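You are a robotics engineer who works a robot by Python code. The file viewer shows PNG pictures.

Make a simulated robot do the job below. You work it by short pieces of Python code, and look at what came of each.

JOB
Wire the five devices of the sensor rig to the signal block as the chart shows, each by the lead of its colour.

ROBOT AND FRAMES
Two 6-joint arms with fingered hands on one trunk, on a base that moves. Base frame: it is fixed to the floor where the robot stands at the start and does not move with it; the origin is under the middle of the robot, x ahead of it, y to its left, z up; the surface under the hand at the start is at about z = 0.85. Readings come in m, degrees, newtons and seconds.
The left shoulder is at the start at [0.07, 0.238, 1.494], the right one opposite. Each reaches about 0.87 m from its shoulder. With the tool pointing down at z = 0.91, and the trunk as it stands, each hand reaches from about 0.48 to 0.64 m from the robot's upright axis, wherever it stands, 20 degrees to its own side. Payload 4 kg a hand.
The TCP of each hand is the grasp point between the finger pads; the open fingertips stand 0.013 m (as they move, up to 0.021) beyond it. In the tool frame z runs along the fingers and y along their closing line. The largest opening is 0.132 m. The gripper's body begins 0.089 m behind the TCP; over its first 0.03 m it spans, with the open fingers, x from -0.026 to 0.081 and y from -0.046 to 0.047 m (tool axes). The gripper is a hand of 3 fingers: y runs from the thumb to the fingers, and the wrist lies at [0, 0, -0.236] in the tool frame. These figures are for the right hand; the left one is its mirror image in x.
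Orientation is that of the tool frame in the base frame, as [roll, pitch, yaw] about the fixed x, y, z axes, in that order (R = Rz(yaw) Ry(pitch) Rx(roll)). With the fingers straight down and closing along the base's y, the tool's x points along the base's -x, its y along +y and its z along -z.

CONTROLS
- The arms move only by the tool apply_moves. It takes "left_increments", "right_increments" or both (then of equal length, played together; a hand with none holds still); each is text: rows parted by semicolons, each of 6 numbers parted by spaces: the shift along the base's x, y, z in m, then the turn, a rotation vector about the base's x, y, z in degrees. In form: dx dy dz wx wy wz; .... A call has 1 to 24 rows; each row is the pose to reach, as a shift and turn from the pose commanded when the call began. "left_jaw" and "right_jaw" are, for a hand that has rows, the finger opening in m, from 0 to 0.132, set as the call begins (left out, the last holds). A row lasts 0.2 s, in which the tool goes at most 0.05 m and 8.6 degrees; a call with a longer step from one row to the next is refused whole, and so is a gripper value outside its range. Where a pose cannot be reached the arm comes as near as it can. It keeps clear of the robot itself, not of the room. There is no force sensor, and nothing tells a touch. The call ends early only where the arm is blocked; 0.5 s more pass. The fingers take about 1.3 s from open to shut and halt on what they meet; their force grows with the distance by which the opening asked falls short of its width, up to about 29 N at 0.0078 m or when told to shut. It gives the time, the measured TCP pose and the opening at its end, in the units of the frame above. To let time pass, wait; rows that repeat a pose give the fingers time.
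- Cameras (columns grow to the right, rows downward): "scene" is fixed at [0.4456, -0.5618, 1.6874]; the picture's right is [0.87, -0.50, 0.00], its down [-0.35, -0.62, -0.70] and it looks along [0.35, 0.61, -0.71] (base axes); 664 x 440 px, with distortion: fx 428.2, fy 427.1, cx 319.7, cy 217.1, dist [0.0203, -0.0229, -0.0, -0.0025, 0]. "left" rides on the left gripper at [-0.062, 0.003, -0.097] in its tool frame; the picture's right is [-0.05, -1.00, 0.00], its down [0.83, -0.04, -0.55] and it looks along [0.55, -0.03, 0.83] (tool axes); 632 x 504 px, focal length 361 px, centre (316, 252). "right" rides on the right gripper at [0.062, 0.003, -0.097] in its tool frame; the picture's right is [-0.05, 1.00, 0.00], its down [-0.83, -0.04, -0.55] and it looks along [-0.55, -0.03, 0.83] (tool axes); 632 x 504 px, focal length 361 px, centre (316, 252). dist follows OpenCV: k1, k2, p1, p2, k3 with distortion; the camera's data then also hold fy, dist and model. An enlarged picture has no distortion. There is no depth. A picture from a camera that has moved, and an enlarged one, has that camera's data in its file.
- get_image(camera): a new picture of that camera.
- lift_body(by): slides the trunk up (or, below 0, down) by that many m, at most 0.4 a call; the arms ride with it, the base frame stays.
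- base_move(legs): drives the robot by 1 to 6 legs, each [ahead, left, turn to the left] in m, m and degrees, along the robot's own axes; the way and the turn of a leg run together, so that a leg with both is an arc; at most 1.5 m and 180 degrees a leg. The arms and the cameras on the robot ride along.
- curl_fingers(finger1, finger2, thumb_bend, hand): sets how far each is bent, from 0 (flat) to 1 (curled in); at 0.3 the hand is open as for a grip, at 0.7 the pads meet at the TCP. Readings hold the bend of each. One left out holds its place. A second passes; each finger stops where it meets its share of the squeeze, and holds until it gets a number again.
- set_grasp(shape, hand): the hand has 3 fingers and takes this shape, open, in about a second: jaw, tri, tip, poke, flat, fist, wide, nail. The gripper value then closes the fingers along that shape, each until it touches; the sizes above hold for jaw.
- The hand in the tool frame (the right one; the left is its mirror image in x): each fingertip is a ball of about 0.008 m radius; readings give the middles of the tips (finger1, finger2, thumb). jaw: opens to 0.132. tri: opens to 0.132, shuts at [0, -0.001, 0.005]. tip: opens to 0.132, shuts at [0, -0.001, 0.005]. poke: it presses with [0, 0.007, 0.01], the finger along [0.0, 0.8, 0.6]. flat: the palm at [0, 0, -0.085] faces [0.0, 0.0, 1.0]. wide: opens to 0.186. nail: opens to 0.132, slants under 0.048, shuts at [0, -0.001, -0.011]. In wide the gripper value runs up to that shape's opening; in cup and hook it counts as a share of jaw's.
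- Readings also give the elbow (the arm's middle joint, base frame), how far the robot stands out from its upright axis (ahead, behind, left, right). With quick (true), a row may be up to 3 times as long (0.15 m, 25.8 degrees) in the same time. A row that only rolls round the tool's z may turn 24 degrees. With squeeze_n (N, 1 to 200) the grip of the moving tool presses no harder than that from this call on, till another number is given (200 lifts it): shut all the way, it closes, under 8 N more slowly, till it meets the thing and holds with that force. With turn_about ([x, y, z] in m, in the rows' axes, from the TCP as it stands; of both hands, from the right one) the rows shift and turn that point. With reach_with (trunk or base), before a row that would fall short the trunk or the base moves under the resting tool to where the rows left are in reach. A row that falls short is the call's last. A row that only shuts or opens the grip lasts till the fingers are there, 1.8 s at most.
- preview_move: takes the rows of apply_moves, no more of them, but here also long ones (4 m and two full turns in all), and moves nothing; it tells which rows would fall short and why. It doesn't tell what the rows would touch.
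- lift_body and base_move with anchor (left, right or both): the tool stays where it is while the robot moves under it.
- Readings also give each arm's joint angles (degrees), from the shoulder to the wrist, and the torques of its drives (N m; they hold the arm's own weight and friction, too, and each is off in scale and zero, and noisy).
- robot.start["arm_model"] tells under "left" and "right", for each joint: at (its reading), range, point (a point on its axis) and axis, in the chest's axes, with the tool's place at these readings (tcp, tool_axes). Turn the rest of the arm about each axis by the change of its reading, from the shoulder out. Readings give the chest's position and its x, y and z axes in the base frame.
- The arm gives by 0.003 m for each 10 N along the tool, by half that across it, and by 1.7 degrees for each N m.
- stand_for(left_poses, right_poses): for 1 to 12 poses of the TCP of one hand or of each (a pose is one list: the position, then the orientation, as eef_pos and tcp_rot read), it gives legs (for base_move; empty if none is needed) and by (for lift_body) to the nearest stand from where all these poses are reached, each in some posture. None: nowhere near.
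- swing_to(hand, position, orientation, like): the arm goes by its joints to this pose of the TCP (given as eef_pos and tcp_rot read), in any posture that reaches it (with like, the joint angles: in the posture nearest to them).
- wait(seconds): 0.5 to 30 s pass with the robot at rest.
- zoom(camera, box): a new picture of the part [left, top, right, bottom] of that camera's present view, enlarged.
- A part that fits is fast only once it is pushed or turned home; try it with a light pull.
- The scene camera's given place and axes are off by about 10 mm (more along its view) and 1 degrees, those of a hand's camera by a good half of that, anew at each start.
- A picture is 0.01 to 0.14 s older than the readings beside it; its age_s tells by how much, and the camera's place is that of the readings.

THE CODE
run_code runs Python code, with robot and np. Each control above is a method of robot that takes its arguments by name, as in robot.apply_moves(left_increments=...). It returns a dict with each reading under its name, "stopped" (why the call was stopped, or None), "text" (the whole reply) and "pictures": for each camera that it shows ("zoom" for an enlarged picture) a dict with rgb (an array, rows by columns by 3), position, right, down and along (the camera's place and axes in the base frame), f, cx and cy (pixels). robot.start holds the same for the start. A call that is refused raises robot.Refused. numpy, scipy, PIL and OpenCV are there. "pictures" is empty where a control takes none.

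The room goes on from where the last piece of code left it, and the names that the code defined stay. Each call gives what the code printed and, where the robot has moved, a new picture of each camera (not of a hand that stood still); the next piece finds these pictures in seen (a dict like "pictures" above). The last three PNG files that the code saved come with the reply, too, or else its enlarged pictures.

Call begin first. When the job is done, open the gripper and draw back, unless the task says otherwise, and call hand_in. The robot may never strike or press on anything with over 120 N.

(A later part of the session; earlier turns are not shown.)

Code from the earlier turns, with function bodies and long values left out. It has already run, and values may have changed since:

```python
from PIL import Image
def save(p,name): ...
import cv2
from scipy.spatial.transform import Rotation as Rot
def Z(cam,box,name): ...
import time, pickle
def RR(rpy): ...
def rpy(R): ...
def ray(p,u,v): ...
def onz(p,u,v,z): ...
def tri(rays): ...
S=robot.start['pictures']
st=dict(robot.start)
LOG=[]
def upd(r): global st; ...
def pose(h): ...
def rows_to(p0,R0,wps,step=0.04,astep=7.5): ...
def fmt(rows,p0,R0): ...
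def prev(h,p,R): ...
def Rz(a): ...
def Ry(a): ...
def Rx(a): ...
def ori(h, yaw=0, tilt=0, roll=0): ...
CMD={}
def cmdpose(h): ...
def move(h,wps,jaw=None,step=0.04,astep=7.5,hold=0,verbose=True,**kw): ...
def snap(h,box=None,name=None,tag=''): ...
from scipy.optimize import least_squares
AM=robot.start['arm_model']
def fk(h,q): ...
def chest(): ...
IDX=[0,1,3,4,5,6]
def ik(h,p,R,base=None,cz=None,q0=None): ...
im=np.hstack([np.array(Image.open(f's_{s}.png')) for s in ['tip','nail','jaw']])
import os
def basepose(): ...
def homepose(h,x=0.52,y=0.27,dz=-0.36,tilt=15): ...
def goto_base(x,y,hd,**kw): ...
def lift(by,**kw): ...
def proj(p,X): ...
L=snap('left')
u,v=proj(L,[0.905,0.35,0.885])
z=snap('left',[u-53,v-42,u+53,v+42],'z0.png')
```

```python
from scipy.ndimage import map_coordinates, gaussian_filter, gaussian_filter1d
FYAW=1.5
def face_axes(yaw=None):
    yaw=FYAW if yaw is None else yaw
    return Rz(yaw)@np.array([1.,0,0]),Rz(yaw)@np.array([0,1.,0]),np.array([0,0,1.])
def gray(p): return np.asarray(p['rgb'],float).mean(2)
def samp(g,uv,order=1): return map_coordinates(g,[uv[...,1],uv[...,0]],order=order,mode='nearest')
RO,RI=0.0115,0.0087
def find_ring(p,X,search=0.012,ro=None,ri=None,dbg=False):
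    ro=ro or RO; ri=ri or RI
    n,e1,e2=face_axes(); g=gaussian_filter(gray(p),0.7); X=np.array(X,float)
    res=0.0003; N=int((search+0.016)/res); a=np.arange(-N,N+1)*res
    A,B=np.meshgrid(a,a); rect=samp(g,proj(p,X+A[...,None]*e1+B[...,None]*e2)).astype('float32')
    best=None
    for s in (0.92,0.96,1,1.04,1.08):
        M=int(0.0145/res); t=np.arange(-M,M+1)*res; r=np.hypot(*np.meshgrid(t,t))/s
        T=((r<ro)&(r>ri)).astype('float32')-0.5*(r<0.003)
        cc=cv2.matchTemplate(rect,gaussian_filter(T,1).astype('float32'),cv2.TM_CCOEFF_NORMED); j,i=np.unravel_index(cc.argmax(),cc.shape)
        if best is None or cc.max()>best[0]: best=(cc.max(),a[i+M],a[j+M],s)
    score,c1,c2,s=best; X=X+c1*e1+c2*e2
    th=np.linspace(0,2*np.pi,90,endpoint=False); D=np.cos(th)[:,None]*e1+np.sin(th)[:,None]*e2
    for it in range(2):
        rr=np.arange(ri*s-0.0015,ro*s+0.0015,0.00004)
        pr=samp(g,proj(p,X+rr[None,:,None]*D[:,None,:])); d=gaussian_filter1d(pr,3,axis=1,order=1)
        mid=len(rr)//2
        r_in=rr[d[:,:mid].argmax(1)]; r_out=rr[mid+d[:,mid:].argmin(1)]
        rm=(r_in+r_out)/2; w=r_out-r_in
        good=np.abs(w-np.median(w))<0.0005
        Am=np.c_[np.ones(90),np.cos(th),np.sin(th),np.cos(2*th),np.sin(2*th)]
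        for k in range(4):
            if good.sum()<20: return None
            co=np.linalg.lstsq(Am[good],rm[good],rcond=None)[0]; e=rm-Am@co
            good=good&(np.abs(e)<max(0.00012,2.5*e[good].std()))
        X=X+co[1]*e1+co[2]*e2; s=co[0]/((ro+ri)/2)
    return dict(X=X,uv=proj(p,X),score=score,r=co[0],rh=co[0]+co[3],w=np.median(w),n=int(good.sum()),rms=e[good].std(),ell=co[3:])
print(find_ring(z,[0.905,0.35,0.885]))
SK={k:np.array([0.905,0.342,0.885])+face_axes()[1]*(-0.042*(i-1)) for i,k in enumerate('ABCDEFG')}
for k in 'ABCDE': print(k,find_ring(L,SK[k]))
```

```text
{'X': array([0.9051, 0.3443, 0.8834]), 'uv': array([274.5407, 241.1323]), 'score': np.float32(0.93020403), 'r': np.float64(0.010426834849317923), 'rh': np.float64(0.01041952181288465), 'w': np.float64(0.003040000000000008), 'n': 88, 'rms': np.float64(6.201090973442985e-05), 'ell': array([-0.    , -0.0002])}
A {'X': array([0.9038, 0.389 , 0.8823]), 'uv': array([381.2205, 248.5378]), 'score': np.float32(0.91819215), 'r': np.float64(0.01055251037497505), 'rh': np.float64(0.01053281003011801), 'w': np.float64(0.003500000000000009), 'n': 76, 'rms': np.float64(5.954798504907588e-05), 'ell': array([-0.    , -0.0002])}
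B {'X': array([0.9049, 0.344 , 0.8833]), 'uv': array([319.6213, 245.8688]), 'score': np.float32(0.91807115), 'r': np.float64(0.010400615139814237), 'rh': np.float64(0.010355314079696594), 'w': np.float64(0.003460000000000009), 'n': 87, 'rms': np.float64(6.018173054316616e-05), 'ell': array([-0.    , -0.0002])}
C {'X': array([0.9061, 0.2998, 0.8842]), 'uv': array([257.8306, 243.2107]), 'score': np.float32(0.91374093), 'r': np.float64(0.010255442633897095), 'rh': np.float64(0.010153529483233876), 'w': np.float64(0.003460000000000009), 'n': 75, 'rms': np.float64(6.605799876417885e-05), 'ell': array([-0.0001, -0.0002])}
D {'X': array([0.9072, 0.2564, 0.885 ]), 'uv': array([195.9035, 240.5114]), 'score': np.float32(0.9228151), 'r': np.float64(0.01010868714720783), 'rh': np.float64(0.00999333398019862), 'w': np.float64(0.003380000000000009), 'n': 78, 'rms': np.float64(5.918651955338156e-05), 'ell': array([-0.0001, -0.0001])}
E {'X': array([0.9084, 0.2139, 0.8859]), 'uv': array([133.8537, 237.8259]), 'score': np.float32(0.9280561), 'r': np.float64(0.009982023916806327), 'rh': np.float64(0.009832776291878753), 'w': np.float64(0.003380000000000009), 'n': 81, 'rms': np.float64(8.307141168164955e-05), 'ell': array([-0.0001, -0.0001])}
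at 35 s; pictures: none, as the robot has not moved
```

```python
FYAW=5.0
SK={k:np.array([0.905,0.343,0.884])+face_axes()[1]*(-0.0435*(i-1)) for i,k in enumerate('ABCDEFG')}
SK['pres']=np.array([0.888,0.516,0.884])
OBS=[]
def zoom_at(h,p,X,half=53,name=None):
    u,v=proj(p,X); hv=half*504/632
    u=np.clip(u,half,632-half); v=np.clip(v,hv,504-hv)
    return snap(h,[round(u-half),round(v-hv),round(u+half),round(v+hv)],name)
VIEW=0
def collect(h,keys):
    global VIEW
    VIEW+=1
    P=snap(h); out=[]
    for k in keys:
        u,v=proj(P,SK[k])
        if not(25<u<607 and 25<v<479): continue
        f=find_ring(P,SK[k],search=0.013)
        if f is None or f['score']<0.7: continue
        z=zoom_at(h,P,f['X']); f=find_ring(z,f['X'],search=0.002)
        if f is None or f['score']<0.7 or f['n']<60: continue
        xy=(f['uv']-[z['cx'],z['cy']])/z['f']
        OBS.append(dict(h=h,view=VIEW,k=k,xy=xy,tp=P['tp'],tR=P['tR'],cp=P['position'],cR=np.array([P['right'],P['down'],P['along']]).T,ang=f['rh']/((f['X']-z['position'])@z['along']),base=P['base'],q=st[h+'_joint angles'],chest=chest()))
        out.append(k); LOG.pop()
    return out
t0=time.time()
print(collect('left','ABCDEFG'))
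poses=[([0.80,0.36,0.95],ori('left',-20,10)),([0.80,0.42,0.96],ori('left',-35,25)),([0.76,0.38,0.99],ori('left',0,35,20)),([0.80,0.36,1.0],ori('left',5,0,15)),
([0.80,0.33,0.95],ori('left',25,10)),([0.79,0.34,0.96],ori('left',30,30)),([0.74,0.32,0.96],ori('left',5,15,-20)),([0.81,0.34,0.93],ori('left',5,5,-10)),([0.84,0.35,0.93],ori('left',5,10,0)),([0.72,0.38,1.0],ori('left',-10,5,0))]
for p,R in poses:
    q,c=ik('left',p,R)
    if c>0.5: print('skip',p,q,c); continue
    move('left',(p,R)); print(collect('left',list('ABCDEFG')+['pres']))
print(time.time()-t0)
```

```text
['A', 'B', 'C', 'D', 'E']
left at [0.7987 0.3613 0.9485] err mm [-1.3  1.3 -1.5] deg [-0.36  0.45 -0.19] open 0.132 q [28.7, 1.2, 0.0, 82.3, 5.4, -102.0, -112.1]
['A', 'B', 'C', 'D', 'E', 'F', 'G']
left at [0.8008 0.4218 0.9589] err mm [ 0.8  1.8 -1.1] deg [-0.07  0.05 -0.14] open 0.132 q [22.0, 18.3, 0.0, 87.7, 33.5, -89.8, -126.4]
['A', 'B', 'C', 'D', 'E', 'F', 'G', 'pres']
left at [0.7614 0.3831 0.9877] err mm [ 1.4  3.1 -2.3] deg [-0.6   0.58 -1.19] open 0.132 q [4.5, -9.8, 0.0, 113.4, -21.6, -80.1, -106.8]
['A', 'B', 'C', 'D', 'pres']
!! left stopped None [-0.0368  0.0226 -0.0118] [  4.8675 -31.2998 -15.9689]
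time: 39.7
left_eef_pos: [0.7632, 0.3826, 0.9882]
left_tcp_rot: [-157.7, -30.8, -13.4]
left_opening: 0.132
left_shape: jaw
left_bend: [0.29, 0.29, 0.3]
left_fingertips: [[-0.0125, 0.074, 0.0044], [0.0119, 0.074, 0.0051], [-0.0003, -0.0752, 0.0036]]
left_joint angles: [5.9, -10.0, 0.0, 112.6, -22.0, -82.1, -106.6]
left_joint torques: [9.23, -2.08, 0.02, 5.94, -0.1, 0.41, 0.11]
left_elbow: [0.3374, 
left at [0.7632 0.3826 0.9882] err mm [-36.8  22.6 -11.8] deg [  4.87 -31.3  -15.97] open 0.132 q [5.9, -10.0, 0.0, 112.6, -22.0, -82.1, -106.6]
['A', 'B', 'C', 'D', 'pres']
!! left stopped None [-0.0373  0.0529  0.0383] [ 23.2317 -18.5048 -29.7341]
time: 39.9
left_eef_pos: [0.7627, 0.3829, 0.9883]
left_tcp_rot: [-157.7, -30.8, -13.4]
left_opening: 0.132
left_shape: jaw
left_bend: [0.29, 0.29, 0.3]
left_fingertips: [[-0.0125, 0.074, 0.0044], [0.0119, 0.074, 0.0051], [-0.0003, -0.0752, 0.0036]]
left_joint angles: [5.9, -10.0, 0.0, 112.6, -22.0, -82.1, -106.6]
left_joint torques: [8.81, -1.86, -0.09, 6.12, -0.02, 0.5, 0.16]
left_elbow: [0.3374,
left at [0.7627 0.3829 0.9883] err mm [-37.3  52.9  38.3] deg [ 23.23 -18.5  -29.73] open 0.132 q [5.9, -10.0, 0.0, 112.6, -22.0, -82.1, -106.6]
['A', 'B', 'C', 'D', 'pres']
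!! left stopped None [-0.0272  0.0427  0.0282] [ 19.2835   1.9048 -31.7421]
time: 40.2
left_eef_pos: [0.7628, 0.3827, 0.9882]
left_tcp_rot: [-157.8, -30.9, -13.4]
left_opening: 0.132
left_shape: jaw
left_bend: [0.29, 0.29, 0.3]
left_fingertips: [[-0.0125, 0.074, 0.0044], [0.0119, 0.074, 0.0051], [-0.0003, -0.0752, 0.0036]]
left_joint angles: [5.9, -10.0, 0.0, 112.6, -22.0, -82.1, -106.6]
left_joint torques: [9.34, -1.38, -0.03, 5.67, -0.03, 0.52, 0.17]
left_elbow: [0.3374
left at [0.7628 0.3827 0.9882] err mm [-27.2  42.7  28.2] deg [ 19.28   1.9  -31.74] open 0.132 q [5.9, -10.0, 0.0, 112.6, -22.0, -82.1, -106.6]
['A', 'B', 'C', 'D', 'pres']
left at [0.7401 0.3204 0.9609] err mm [0.1 0.4 0.9] deg [0.24 0.02 0.22] open 0.132 q [13.1, 5.9, 0.0, 103.7, 24.7, -99.0, -78.0]
['A', 'B', 'C', 'D', 'E', 'F', 'G']
left at [0.8112 0.3401 0.9305] err mm [1.2 0.1 0.5] deg [0.03 0.03 0.03] open 0.132 q [32.6, 1.3, 0.0, 72.5, 11.1, -99.4, -86.0]
['A', 'B', 'C', 'D']
left at [0.8401 0.3509 0.9312] err mm [0.1 0.9 1.2] deg [ 0.08  0.21 -0.18] open 0.132 q [35.1, -2.8, 0.0, 68.5, -2.9, -93.8, -87.3]
['A', 'B', 'C', 'D']
skip [0.72, 0.38, 1.0] [  20.    5.  103.    7. -115. -101.] 20.5
73.02026343345642
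at 43 s; pictures: scene, left, 118_zoom.png, 119_zoom.png, 120_zoom.png
```

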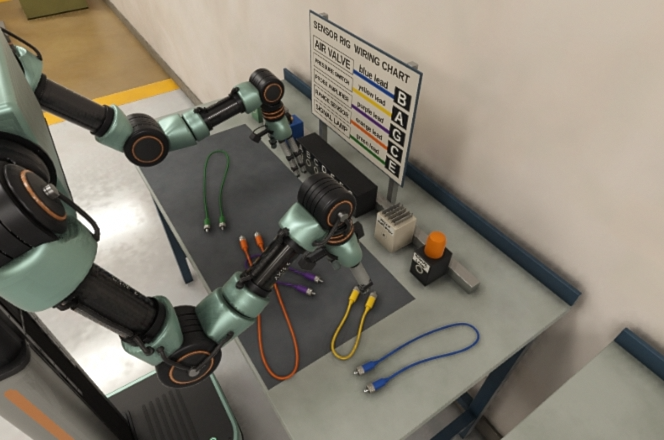

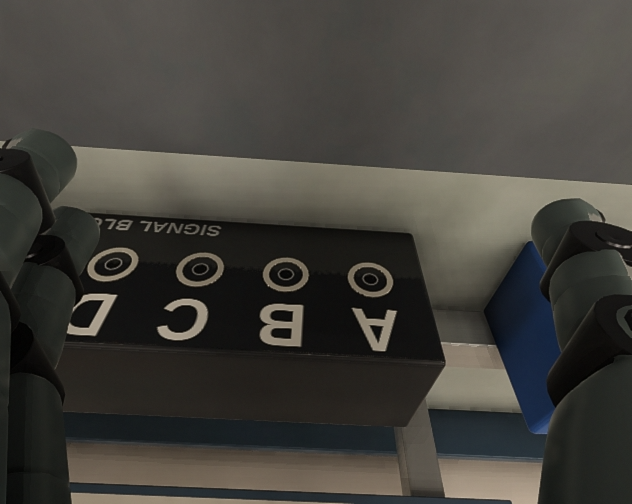

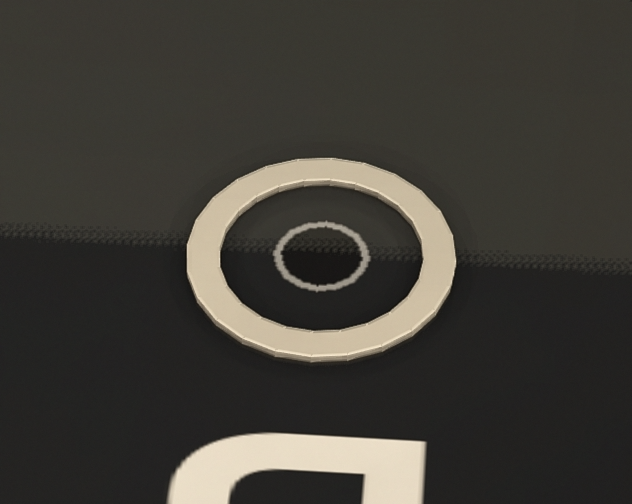

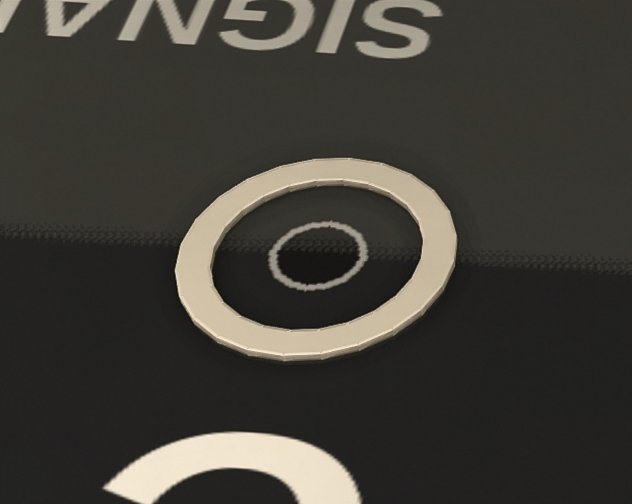

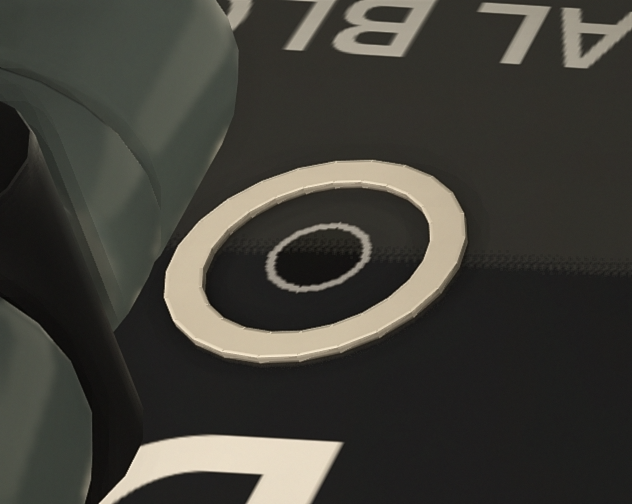

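```python
def orth(M):
    U,s,Vt=np.linalg.svd(M); return U@Vt
NOM={}
for h in('left','right'):
    oo=[p for p in LOG if p['cam']==h]
    NOM[h]=(np.mean([p['tR'].T@(p['position']-p['tp']) for p in oo],0), orth(np.mean([p['tR'].T@np.array([p['right'],p['down'],p['along']]).T for p in oo],0)))
    print(h,NOM[h])
vs={o['view']:o for o in OBS}
for v,o in vs.items(): print(v,(o['tR'].T@(o['cp']-o['tp']))*1000,Rot.from_matrix(NOM['left'][1].T@o['tR'].T@orth(o['cR'])).as_rotvec(degrees=True))
def BA(obs,src='cam',sp=0.0005,sr=0.1,fitf=False,verbose=True):
    hs=sorted({o['h'] for o in obs}); ks=sorted({o['k'] for o in obs}); vs=sorted({o['view'] for o in obs})
    nh,nk,nv=len(hs),len(ks),len(vs)
    base=[]
    for o in obs:
        if src=='cam': base.append((o['cp'],orth(o['cR'])))
        else: base.append((o['tp']+o['tR']@NOM[o['h']][0],o['tR']@NOM[o['h']][1]))
    bp=np.array([b[0] for b in base]); bR=np.array([b[1] for b in base])
    ih=np.array([hs.index(o['h']) for o in obs]); ikk=np.array([ks.index(o['k']) for o in obs]); iv=np.array([vs.index(o['view']) for o in obs])
    xy=np.array([o['xy'] for o in obs])
    def un(x):
        return x[:7*nh].reshape(nh,7),x[7*nh:7*nh+3*nk].reshape(nk,3),x[7*nh+3*nk:].reshape(nv,6)
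    def f(x,full=False):
        H,P,V=un(x)
        Rv=Rot.from_rotvec(V[:,3:]).as_matrix()[iv]@bR
        c=bp+V[iv,:3]+np.einsum('nij,nj->ni',Rv,H[ih,:3]); R=Rv@Rot.from_rotvec(H[:,3:6]).as_matrix()[ih]
        d=np.einsum('nji,nj->ni',R,P[ikk]-c)
        e=(d[:,:2]/d[:,2:]*(1+H[ih,6:7])-xy)/0.0002
        if full: return e,d
        return np.r_[e.ravel(),(V[:,:3]/sp).ravel(),(V[:,3:]/np.radians(sr)).ravel(),(H[:,:3]/0.006).ravel(),(H[:,3:6]/0.012).ravel(),H[:,6]/(0.01 if fitf else 1e-6)]
    x0=np.r_[np.zeros(7*nh),np.array([SK[k] for k in ks]).ravel(),np.zeros(6*nv)]
    s=least_squares(f,x0,x_scale=0.001); H,P,V=un(s.x); e,d=f(s.x,True)
    cov=np.linalg.inv(s.jac.T@s.jac); sd=np.sqrt(np.diag(cov))
    if verbose:
        print(src,'cost',s.cost,'px rms',e.std()*0.0002*361,'view noise mm',V[:,:3].std(0)*1000,'deg',np.degrees(V[:,3:].std(0)))
        for i,h in enumerate(hs): print(h,'dt mm',H[i,:3]*1000,'+-',sd[7*i:7*i+3]*1000,'dr',np.degrees(H[i,3:6]),'+-',np.degrees(sd[7*i+3:7*i+6]),'f',H[i,6],sd[7*i+6])
        for i,k in enumerate(ks): print(k,P[i],'r mm',np.round(np.mean([o['ang']*dd[2] for o,dd in zip(obs,d) if o['k']==k])*1000,3))
    return dict(H={h:H[i] for i,h in enumerate(hs)},P={k:P[i] for i,k in enumerate(ks)},V=dict(zip(vs,V)),e=e)
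B1=BA(OBS,'cam'); B2=BA(OBS,'tcp'); B3=BA(OBS,'cam',fitf=True)
```

```text
left (array([-0.0628,  0.0034, -0.0977]), array([[-0.0512,  0.8307,  0.5544],
       [-0.9987, -0.0428, -0.028 ],
       [ 0.0005, -0.5551,  0.8318]]))
right (array([ 0.063 ,  0.0049, -0.097 ]), array([[-0.0532, -0.8298, -0.5555],
       [ 0.9986, -0.0425, -0.0322],
       [ 0.0031, -0.5565,  0.8309]]))
1 [-62.3223   3.955  -97.1546] [-0.0655  0.0596  0.0497]
2 [-62.3516   2.8673 -97.884 ] [-0.1064  0.2394 -0.0289]
3 [-62.7528   3.1304 -96.7835] [-0.0485  0.0461  0.0131]
4 [-63.1677   2.8099 -97.5059] [ 0.1146 -0.0018  0.0177]
5 [-63.4887   4.0626 -97.938 ] [ 0.0012 -0.0551 -0.0812]
6 [-63.4375   4.03   -98.0175] [-0.0095 -0.0618 -0.0926]
7 [-63.3331   4.1917 -98.0332] [ 0.0925 -0.0069 -0.0059]
8 [-63.0962   2.642  -98.2109] [-0.064   0.0424 -0.0523]
9 [-62.5509   2.0008 -97.3256] [-0.0934  0.0808 -0.0324]
10 [-62.7038   4.1715 -98.4162] [ 0.0562  0.0239 -0.0016]
cam cost 19.27326684302289 px rms 0.023526015776289166 view noise mm [0.3665 0.2824 0.2018] deg [0.0328 0.0306 0.0695]
left dt mm [ 1.366   4.9825 15.9426] +- [0.8976 0.8429 0.9544] dr [-0.57   -0.4138 -0.6814] +- [0.1307 0.1456 0.2183] f 1.1216755441259637e-10 9.999999774043218e-07
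A [0.9051 0.3861 0.8899] r mm 9.706
B [0.9082 0.3446 0.8899] r mm 9.738
C [0.9113 0.303  0.8899] r mm 9.78
D [0.9145 0.2613 0.8898] r mm 9.822
E [0.9175 0.2197 0.8898] r mm 9.89
F [0.9207 0.178  0.8898] r mm 9.94
G [0.9239 0.1361 0.8898] r mm 9.986
pres [0.8953 0.5083 0.8903] r mm 9.631
tcp cost 14.408479202558125 px rms 0.023857793340006143 view noise mm [0.1941 0.2144 0.1463] deg [0.0369 0.0193 0.0546]
left dt mm [ 1.9595  6.5558 12.9363] +- [0.8971 0.84   0.9506] dr [-0.55   -0.3366 -0.7086] +- [0.1306 0.1458 0.2172] f 1.0537461738686266e-10 9.999999771985623e-07
A [0.9042 0.3867 0.8925] r mm 9.738
B [0.9072 0.3451 0.8926] r mm 9.762
C [0.9102 0.3034 0.8927] r mm 9.797
D [0.9132 0.2618 0.8927] r mm 9.832
E [0.9162 0.2202 0.8928] r mm 9.899
F [0.9192 0.1785 0.8928] r mm 9.948
G [0.9224 0.1367 0.8928] r mm 9.991
pres [0.8948 0.5097 0.8926] r mm 9.694
cam cost 19.159533597054192 px rms 0.02369087257335618 view noise mm [0.3621 0.2789 0.1927] deg [0.033  0.0305 0.0719]
left dt mm [ 1.4171  5.114  15.4964] +- [0.9043 0.8882 1.3366] dr [-0.5761 -0.4083 -0.6505] +- [0.1312 0.146  0.2277] f 0.0020309603394429872 0.004269489197074186
A [0.905  0.3861 0.8902] r mm 9.714
B [0.9081 0.3446 0.8902] r mm 9.746
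C [0.9112 0.3031 0.8901] r mm 9.789
D [0.9144 0.2615 0.8901] r mm 9.83
E [0.9174 0.2199 0.89  ] r mm 9.898
F [0.9205 0.1783 0.89  ] r mm 9.948
G [0.9238 0.1364 0.8899] r mm 9.994
pres [0.8954 0.5083 0.8905] r mm 9.647
at 43 s; pictures: none, as the robot has not moved
```

```python
FYAW=4.2
HE={'left':(B1['H']['left']+B2['H']['left'])/2,'right':np.zeros(7)}
def rawcam(h,tp,tR,cp,cR):
    return (cp+tp+tR@NOM[h][0])/2, orth(orth(cR)+tR@NOM[h][1])
def cal(p):
    h=p['cam']; q=dict(p)
    if 'raw' not in p: q['raw']=(p['position'],np.array([p['right'],p['down'],p['along']]).T)
    c,R=rawcam(h,p['tp'],p['tR'],*q['raw'])
    q['mR']=R@NOM[h][1].T; q['mp']=c-q['mR']@NOM[h][0]
    c=c+R@HE[h][:3]; R=R@Rot.from_rotvec(HE[h][3:6]).as_matrix()
    q['position']=c; q['right'],q['down'],q['along']=R.T
    return q
for k in B1['P']: SK[k]=(B1['P'][k]+B2['P'][k])/2
SK['valve']=SK['pres']+face_axes()[1]*0.094; SK['range']=SK['pres']+face_axes()[1]*0.188
RO,RI=0.0113,0.0084
def find_hole(p,X,search=0.003):
    n,e1,e2=face_axes(); g=gaussian_filter(gray(p),0.6); X=np.array(X,float)
    res=0.00015; N=int((search+0.0045)/res); a=np.arange(-N,N+1)*res
    A,B=np.meshgrid(a,a); rect=samp(g,proj(p,X+A[...,None]*e1+B[...,None]*e2)).astype('float32')
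    M=int(0.0037/res); t=np.arange(-M,M+1)*res; r=np.hypot(*np.meshgrid(t,t))
    T=((r>0.0030)&(r<0.0036)).astype('float32'); T/=T.sum(); T2=(r<0.0026).astype('float32'); T-=T2/T2.sum()
    cc=cv2.matchTemplate(rect,T,cv2.TM_CCORR); j,i=np.unravel_index(cc.argmax(),cc.shape)
    X=X+a[i+M]*e1+a[j+M]*e2; score=cc.max()
    th=np.linspace(0,2*np.pi,72,endpoint=False); D=np.cos(th)[:,None]*e1+np.sin(th)[:,None]*e2
    for it in range(2):
        rr=np.arange(0.0020,0.0040,0.00002)
        pr=samp(g,proj(p,X+rr[None,:,None]*D[:,None,:])); d=gaussian_filter1d(pr,4,axis=1,order=1)
        rm=rr[d.argmax(1)]; good=d.max(1)>0.3*np.percentile(d.max(1),80)
        Am=np.c_[np.ones(72),np.cos(th),np.sin(th)]
        for k in range(5):
            if good.sum()<15: return None
            co=np.linalg.lstsq(Am[good],rm[good],rcond=None)[0]; e=rm-Am@co
            good=good&(np.abs(e)<max(0.00012,2.2*e[good].std()))
        X=X+co[1]*e1+co[2]*e2
    return dict(X=X,uv=proj(p,X),score=score,r=co[0],n=int(good.sum()),rms=e[good].std())
HOBS=[]
def collect(h,keys,search=0.006,show=False):
    global VIEW
    VIEW+=1
    P0=snap(h); P=cal(P0); out=[]
    for k in keys:
        u,v=proj(P,SK[k])
        if not(25<u<607 and 25<v<479) or (SK[k]-P['position'])@P['along']<0: continue
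        z=cal(zoom_at(h,P,SK[k])); LOG.pop()
        f=find_hole(z,SK[k],search)
        if f is None or f['n']<50 or f['rms']>0.0001 or f['score']<20 or not 0.0026<f['r']<0.0035: continue
        fr=find_ring(z,f['X'],search=0.001)
        xy=(f['uv']-[z['cx'],z['cy']])/z['f']
        o=dict(h=h,view=VIEW,k=k,xy=xy,tp=P['tp'],tR=P['tR'],cp=P['raw'][0],cR=P['raw'][1],ang=f['r']/((f['X']-z['position'])@z['along']),base=P['base'],q=st[h+'_joint angles'],chest=chest())
        HOBS.append(o)
        out.append((k,np.round((f['X']-SK[k])[1:]*1000,1).tolist(),round(f['r']*1000,2))+((np.round((fr['X']-f['X'])[1:]*1000,2).tolist(),round(fr['r']*1000,2)) if fr and show else ()))
    return out
def blank():
    Image.fromarray(np.zeros((8,8,3),'uint8')).save('blank.png')
print(collect('left','ABCD',show=True))
Lc=cal(snap('left'))
im=np.array(Lc['rgb']).copy()
for t in st['left_fingertips']:
    X=Lc['mp']+Lc['mR']@np.array(t); u,v=proj(Lc,X); rad=0.008*361/((X-Lc['position'])@Lc['along'])
    cv2.circle(im,(int(u),int(v)),int(rad),(255,0,0),1)
Image.fromarray(im).save('o.png')
move('left',([0.80,0.55,0.96],ori('left',10,15)))
print(collect('left',['A','pres','valve','range'],search=0.012,show=True))
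```

```text
[('A', [-0.1, 0.2], np.float64(3.23), [0.12, -0.18], np.float64(9.72)), ('B', [0.1, 0.2], np.float64(3.23), [0.04, -0.21], np.float64(9.72)), ('C', [0.3, 0.2], np.float64(3.23), [-0.14, -0.3], np.float64(9.73)), ('D', [0.4, 0.1], np.float64(3.23), [-0.21, -0.12], np.float64(9.73))]
left at [0.7985 0.5512 0.9604] err mm [-1.5  1.2  0.4] deg [-0.21  0.06 -0.05] open 0.132 q [28.4, 24.5, 0.0, 77.9, 22.2, -92.3, -88.5]
[('pres', [2.4, 0.6], np.float64(3.23), [-0.07, -0.21], np.float64(9.73)), ('valve', [2.5, 0.6], np.float64(3.23), [0.12, -0.16], np.float64(9.72)), ('range', [2.7, 0.6], np.float64(3.24), [0.35, -0.22], np.float64(9.73))]
at 45 s; pictures: scene, left, o.png
```

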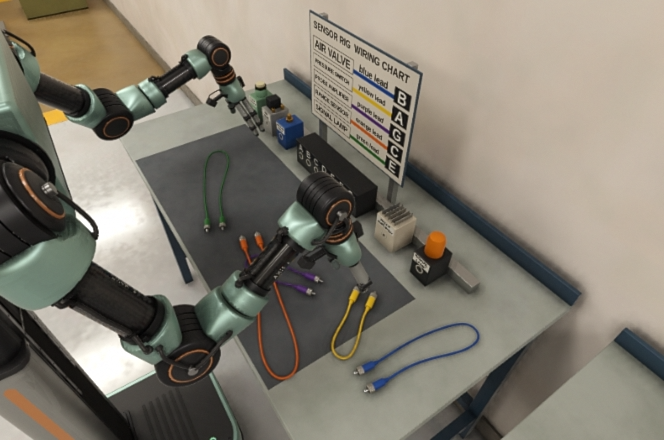

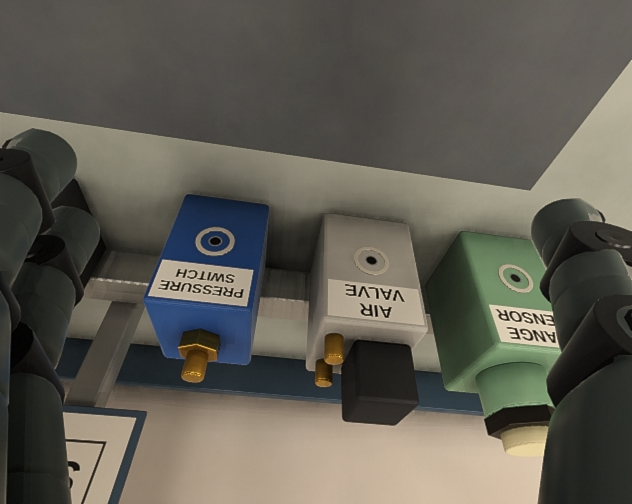

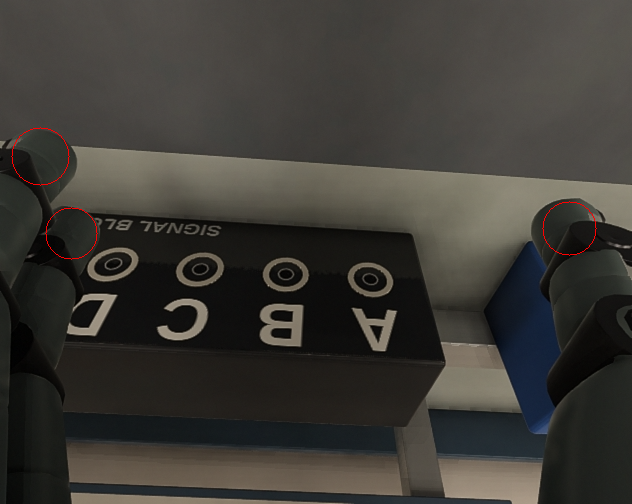

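```python
def okpose(h,p,R):
    q,c=ik(h,p,R,q0=st[h+'_joint angles'])
    return c<0.5 and q[1]>-6 and abs(q[4])<113 and q[2]>15,q
poses=[([0.78,0.50,0.95],ori('left',35,25)),([0.78,0.56,0.98],ori('left',25,40,-15)),([0.79,0.60,0.99],ori('left',-5,35,20)),([0.78,0.60,0.95],ori('left',-30,15)),([0.80,0.58,0.97],ori('left',-10,0,15)),
([0.78,0.50,0.97],ori('left',5,5,-20)),([0.76,0.46,0.97],ori('left',-25,35,-10)),([0.78,0.42,0.95],ori('left',25,5,0)),([0.74,0.44,0.99],ori('left',5,35,0))]
allk=list('ABCDEFG')+['pres','valve','range']
for p,R in poses:
    ok,q=okpose('left',p,R)
    if not ok: print('skip',p,q); continue
    move('left',(p,R),verbose=False); print([x[0] for x in collect('left',allk)])
move('left',homepose('left'))
blank()
```

```text
['pres', 'valve', 'range']
['pres', 'valve', 'range']
['pres', 'valve', 'range']
['A', 'B', 'C', 'D', 'pres', 'valve', 'range']
['pres', 'valve', 'range']
['A', 'B', 'pres', 'valve']
['A', 'B', 'C', 'D', 'E', 'F', 'G', 'pres']
['A', 'B', 'pres', 'valve']
['A', 'B', 'C', 'pres', 'valve']
left at [0.7221 0.3978 1.0049] err mm [ 0.9  0.3 -1. ] deg [ 0.3  -0.08  0.08] open 0.132 q [15.9, 7.5, 0.0, 111.5, 7.6, -112.0, -87.0]
at 62 s; pictures: scene, left, blank.png
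```

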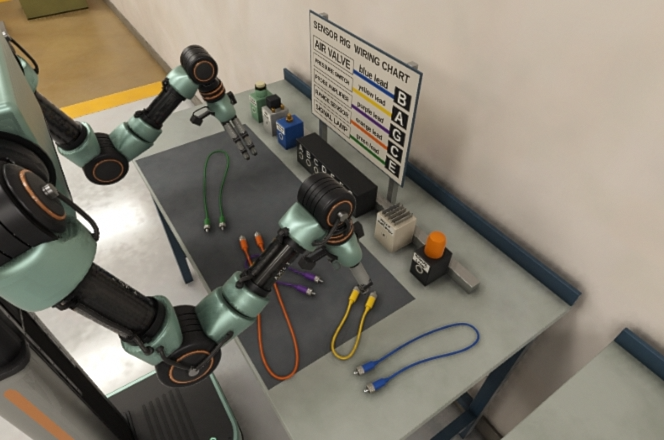

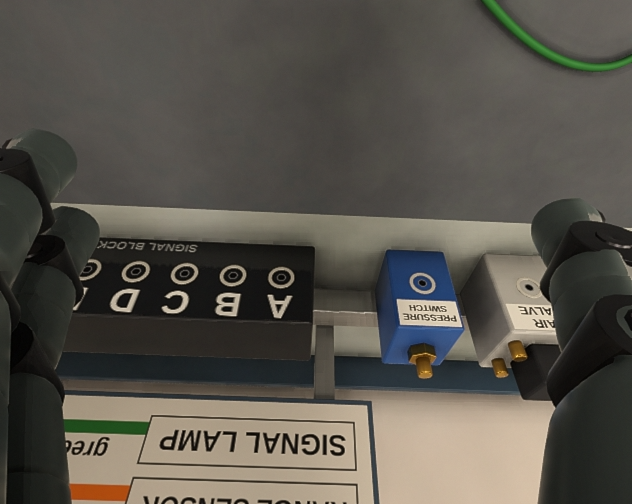

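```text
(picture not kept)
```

```python
B1=BA(HOBS,'cam'); B2=BA(HOBS,'tcp')
SK['amp']=SK['G']+face_axes()[1]*(-0.127)+face_axes()[0]*0.0
SK['lamp']=SK['G']+face_axes()[1]*(-0.26)
move('right',([0.80,-0.10,0.98],ori('right',10,20)),jaw=0.132)
P=cal(snap('right')); im=np.array(P['rgb']).copy()
for k in ['amp','lamp','G']:
    u,v=proj(P,SK[k]); cv2.circle(im,(int(u),int(v)),4,(255,0,0),1); print(k,u,v)
for t in st['right_fingertips']:
    X=P['mp']+P['mR']@np.array(t); u,v=proj(P,X); rad=0.008*361/((X-P['position'])@P['along'])
    cv2.circle(im,(int(u),int(v)),int(rad),(255,0,0),1)
Image.fromarray(im).save('o.png')
```

```text
code13:33: RuntimeWarning: invalid value encountered in sqrt
  cov=np.linalg.inv(s.jac.T@s.jac); sd=np.sqrt(np.diag(cov))
cam cost 16.057163622881358 px rms 0.008979840156374682 view noise mm [0.4569 0.3406 0.2339] deg [0.0324 0.0458 0.0531]
left dt mm [ 1.8284  5.6213 13.2972] +- [0.554  0.532  0.5977] dr [-0.4939 -0.4091 -0.5466] +- [0.0928 0.0944 0.1051] f -6.374698992548077e-11 9.999999428052475e-07
A [0.9051 0.3875 0.8908] r mm 3.254
B [0.9082 0.3455 0.8907] r mm 3.254
C [0.9113 0.3034 0.8906] r mm 3.251
D [0.9143 0.2614 0.8905] r mm 3.247
E [ 5.4351 -5.2069 -1.4582] r mm 64.836
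F [ 4.6001 -4.8268 -0.9984] r mm 52.712
G [ 3.2116 -3.3331 -0.2705] r mm 33.567
pres [0.896  0.5112 0.891 ] r mm 3.258
range [0.8824 0.7005 0.8911] r mm 3.255
valve [0.8891 0.6058 0.8911] r mm 3.252
tcp cost 17.421866967334758 px rms 0.00845354268835129 view noise mm [0.4208 0.2522 0.4413] deg [0.0356 0.0468 0.0451]
left dt mm [ 1.0548  6.4573 13.7606] +- [0.5539 0.5317 0.5979] dr [-0.5657 -0.3081 -0.685 ] +- [0.0929 0.0944 0.1053] f 4.018167958119573e-11 9.999999424865823e-07
A [0.9058 0.3868 0.8912] r mm 3.246
B [0.9089 0.345  0.8912] r mm 3.244
C [0.9119 0.3032 0.8912] r mm 3.24
D [0.9149 0.2614 0.8913] r mm 3.234
E [-3.1415  5.0794  2.9908] r mm -51.992
F [-6.4255 10.1345  4.6404] r mm -95.299
G [-3.1798  6.334   2.9598] r mm -51.033
pres [0.8967 0.5103 0.8912] r mm 3.255
range [0.8827 0.6993 0.8912] r mm 3.251
valve [0.8897 0.6049 0.8912] r mm 3.249
right at [ 0.8003 -0.1028  0.9806] err mm [ 0.3 -2.8  0.6] deg [-0.24  0.26  0.23] open 0.1211 q [18.4, 1.1, 0.0, 102.1, 3.4, -100.6, -95.9]
amp 432.59392261325297 267.1792725431482
lamp 264.35934514013786 263.98745894621004
G 585.9664643204237 270.08911766161765
at 63 s; pictures: scene, right, o.png
```

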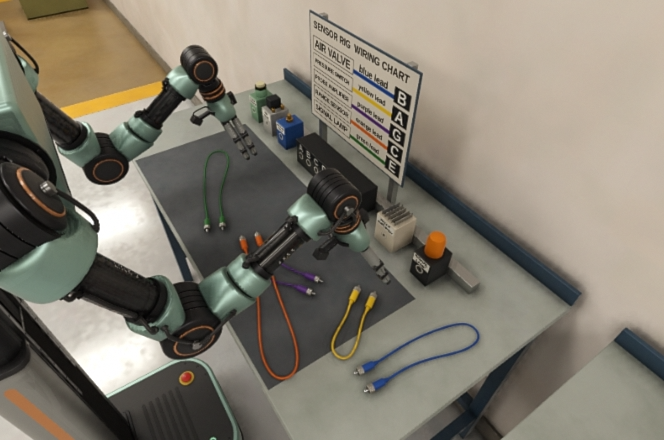

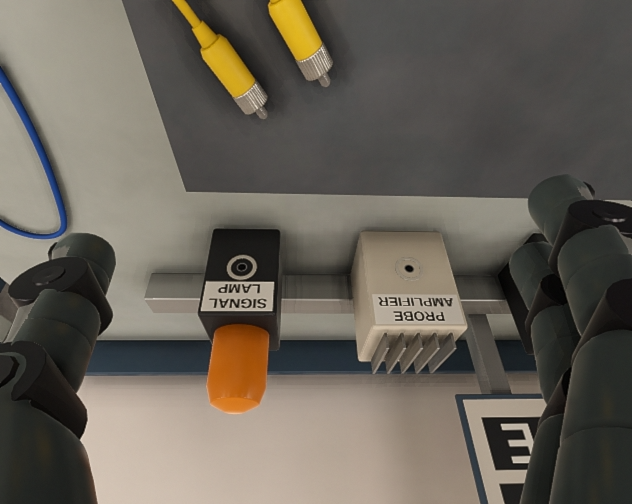

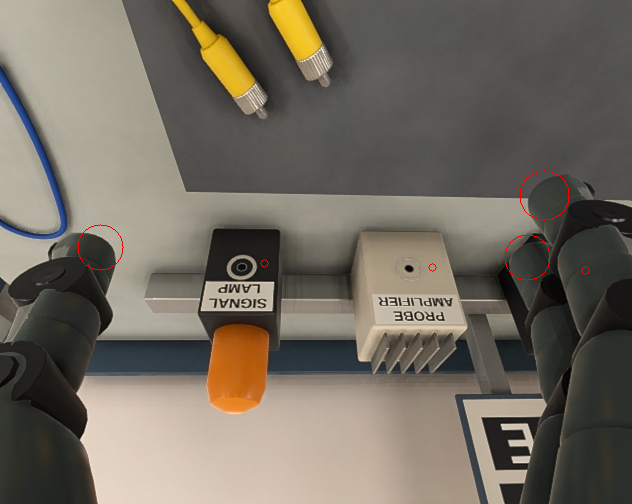

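```python
def solveBA(verbose=True):
    from collections import Counter
    cnt=Counter(o['k'] for o in HOBS); ob=[o for o in HOBS if cnt[o['k']]>=2]
    ob2=[]
    for o in ob:
        c,R=rawcam(o['h'],o['tp'],o['tR'],o['cp'],o['cR']); o=dict(o); o['cp'],o['cR']=c,R; ob2.append(o)
    return BA(ob2,'cam',sp=0.0004,sr=0.06,verbose=verbose)
B=solveBA(False); HE['left']=B['H']['left']
for k in B['P']: SK[k]=B['P'][k]
for i,k in enumerate('EFG'): SK[k]=SK['D']+(SK['D']-SK['A'])/3*(i+1)
SK['lamp']=onz(P,242,267,0.891); SK['amp']=onz(P,409,268,0.891); print(SK['lamp'],SK['amp'])
rk=['lamp','amp','G','F','E']
robot.wait(seconds=0.5)
print(collect('right',rk,search=0.012))
poses=[([0.83,-0.14,0.96],ori('right',40,20)),([0.82,-0.18,0.98],ori('right',30,40,-15)),([0.80,-0.12,0.99],ori('right',20,35,20)),([0.84,-0.10,0.95],ori('right',-20,15,10)),([0.82,-0.12,0.97],ori('right',10,0,15)),
([0.82,-0.16,0.97],ori('right',15,5,-15)),([0.80,-0.08,0.97],ori('right',-10,35,15)),([0.85,-0.07,0.95],ori('right',25,12,15)),([0.76,-0.12,0.99],ori('right',25,35,0))]
for p,R in poses:
    ok,q=okpose('right',p,R)
    if not ok: print('skip',p,q); continue
    move('right',(p,R),verbose=False); print([x[:2] for x in collect('right',rk,search=0.014)])
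B=solveBA()
blank()
```

```text
[ 0.9486 -0.1403  0.891 ] [ 0.936  -0.0084  0.891 ]
[('amp', [0.5, 0.7], np.float64(3.32))]
[('amp', [0.9, 0.8]), ('G', [1.1, -0.0]), ('F', [1.9, -0.6])]
[('amp', [1.5, -0.5])]
[('amp', [-0.4, -1.2]), ('G', [0.6, -1.6]), ('F', [1.5, -2.0]), ('E', [2.7, -2.5])]
[('amp', [1.3, 0.5])]
[('amp', [0.3, 1.7])]
[('amp', [2.7, 1.4])]
[('amp', [0.8, -1.3])]
[('amp', [-1.8, 1.8]), ('G', [-1.7, 1.0])]
[('amp', [-0.6, 1.0]), ('G', [-0.5, 0.4]), ('F', [-0.0, -0.0])]
cam cost 25.223516532836 px rms 0.010726759622369209 view noise mm [0.2725 0.2189 0.2593] deg [0.0285 0.0244 0.0278]
left dt mm [ 1.4896  6.0335 13.5763] +- [0.4288 0.4022 0.4265] dr [-0.5354 -0.3682 -0.6281] +- [0.0615 0.0623 0.0599] f -1.200179413236443e-10 9.9999990718975e-07
right dt mm [ 1.3381 -3.7919  5.409 ] +- [1.1    0.7763 0.7789] dr [-0.4568  0.1377  0.4024] +- [0.1288 0.1873 0.0909] f -1.8897382530775673e-11 9.999999914321723e-07
A [0.9054 0.3872 0.891 ] r mm 3.249
B [0.9085 0.3453 0.891 ] r mm 3.249
C [0.9116 0.3034 0.891 ] r mm 3.244
D [0.9146 0.2615 0.8909] r mm 3.239
E [0.9177 0.2195 0.8909] r mm 3.24
F [0.9209 0.1776 0.8909] r mm 3.238
G [0.9239 0.1357 0.8909] r mm 3.245
amp [ 0.935  -0.0074  0.8907] r mm 3.26
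pres [0.8963 0.5108 0.8911] r mm 3.256
range [0.8825 0.6999 0.8912] r mm 3.252
valve [0.8894 0.6053 0.8911] r mm 3.25
at 78 s; pictures: scene, right, blank.png
```

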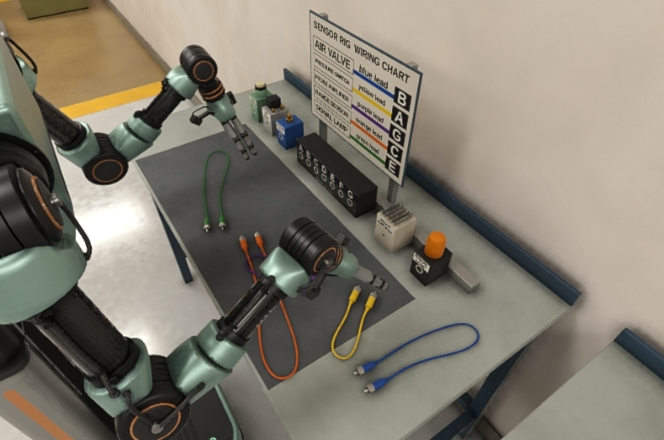

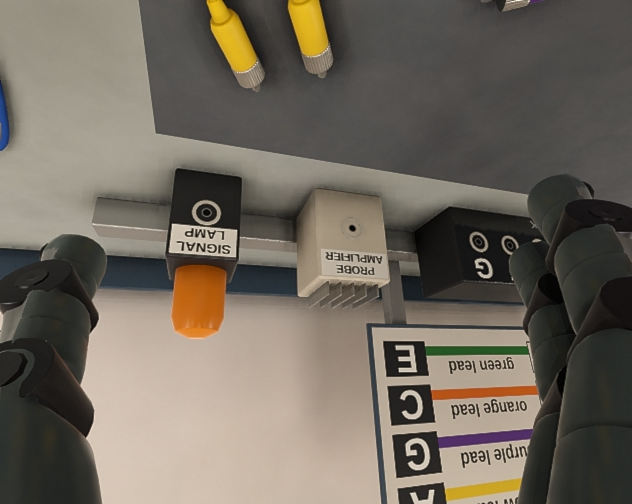

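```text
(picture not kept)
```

```python
def applyBA(verbose=False):
    B=solveBA(verbose)
    for h in B['H']: HE[h]=B['H'][h]
    for k in B['P']: SK[k]=B['P'][k]
    return B
applyBA()
P=cal(snap('right')); SK['lamp']=onz(P,206.5,212,0.891); print(SK['lamp'])
print(collect('right',rk,search=0.003))
z0=cal(snap('right',[200,0,350,110],'z0.png'))
move('right',([0.80,-0.16,0.97],ori('right',-10,0)))
print(collect('right',rk,search=0.003))
P=cal(snap('right'))
for uv in [(256,90),(322,77)]: print(onz(cal(LOG[z0['id']-2]) if False else z0,(uv[0]-200)*632/150,(uv[1]+4.8)*632/150,0.86))
```

```text
[ 0.9452 -0.1372  0.891 ]
[('lamp', [0.1, 0.4], np.float64(3.26)), ('amp', [-0.2, 1.0], np.float64(3.24)), ('G', [-0.3, 1.0], np.float64(3.24)), ('F', [-0.4, 1.0], np.float64(3.23))]
right at [ 0.801  -0.1593  0.9705] err mm [1.  0.7 0.5] deg [-0.06  0.21  0.  ] open 0.1317 q [32.1, 7.7, 0.0, 80.9, 7.0, -113.2, -78.2]
[('lamp', [0.0, -0.4], np.float64(3.26))]
[ 0.839  -0.1223  0.86  ]
[ 0.8157 -0.0882  0.86  ]
at 80 s; pictures: scene, right, z0.png
```

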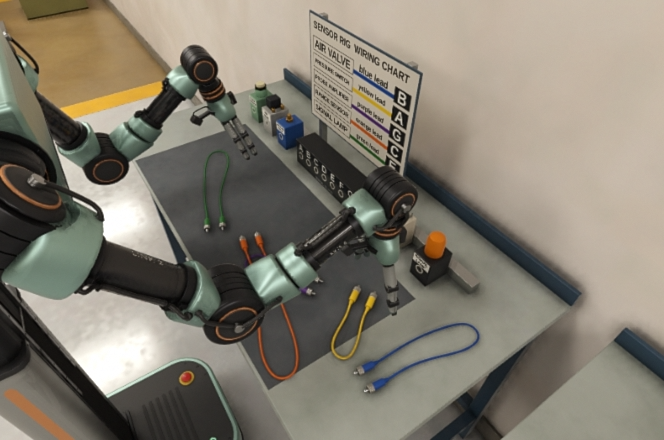

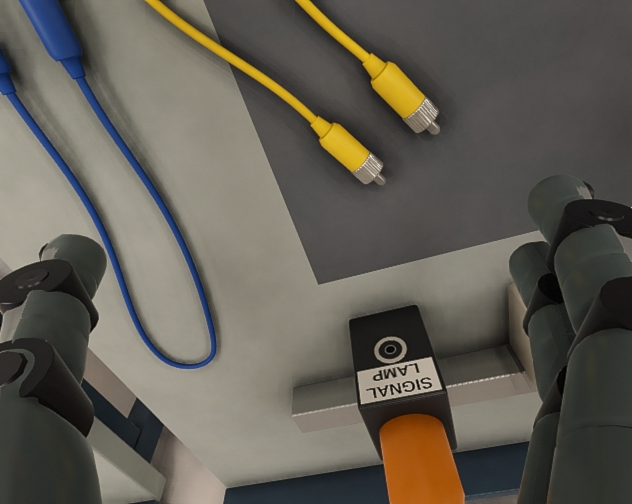

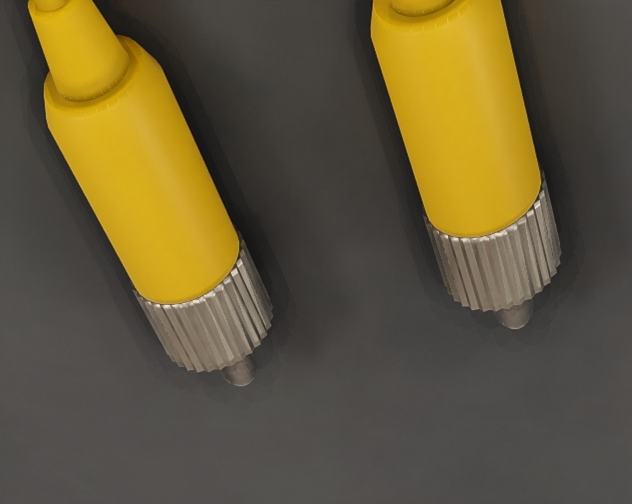

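```python
Yc=np.array([0.818,-0.138,0.86])
P=cal(snap('right')); ya=cal(zoom_at('right',P,Yc,53,'z0.png'))
move('right',([0.80,-0.13,0.935],ori('right',-52,0)))
P=cal(snap('right')); yb=cal(zoom_at('right',P,Yc,75,'z1.png'))
print(ya['position'],yb['position'],ya['f'],yb['f'])
```

```text
right at [ 0.8025 -0.1301  0.9372] err mm [ 2.5 -0.1  2.2] deg [ 0.03  0.28 -0.1 ] open 0.1317 q [30.6, 3.4, 0.0, 77.4, 3.2, -108.0, -35.5]
[ 0.7409 -0.1427  1.0616] [ 0.7683 -0.0771  1.0278] 2152.3 1516.2
at 81 s; pictures: scene, right, z0.png, z1.png
```

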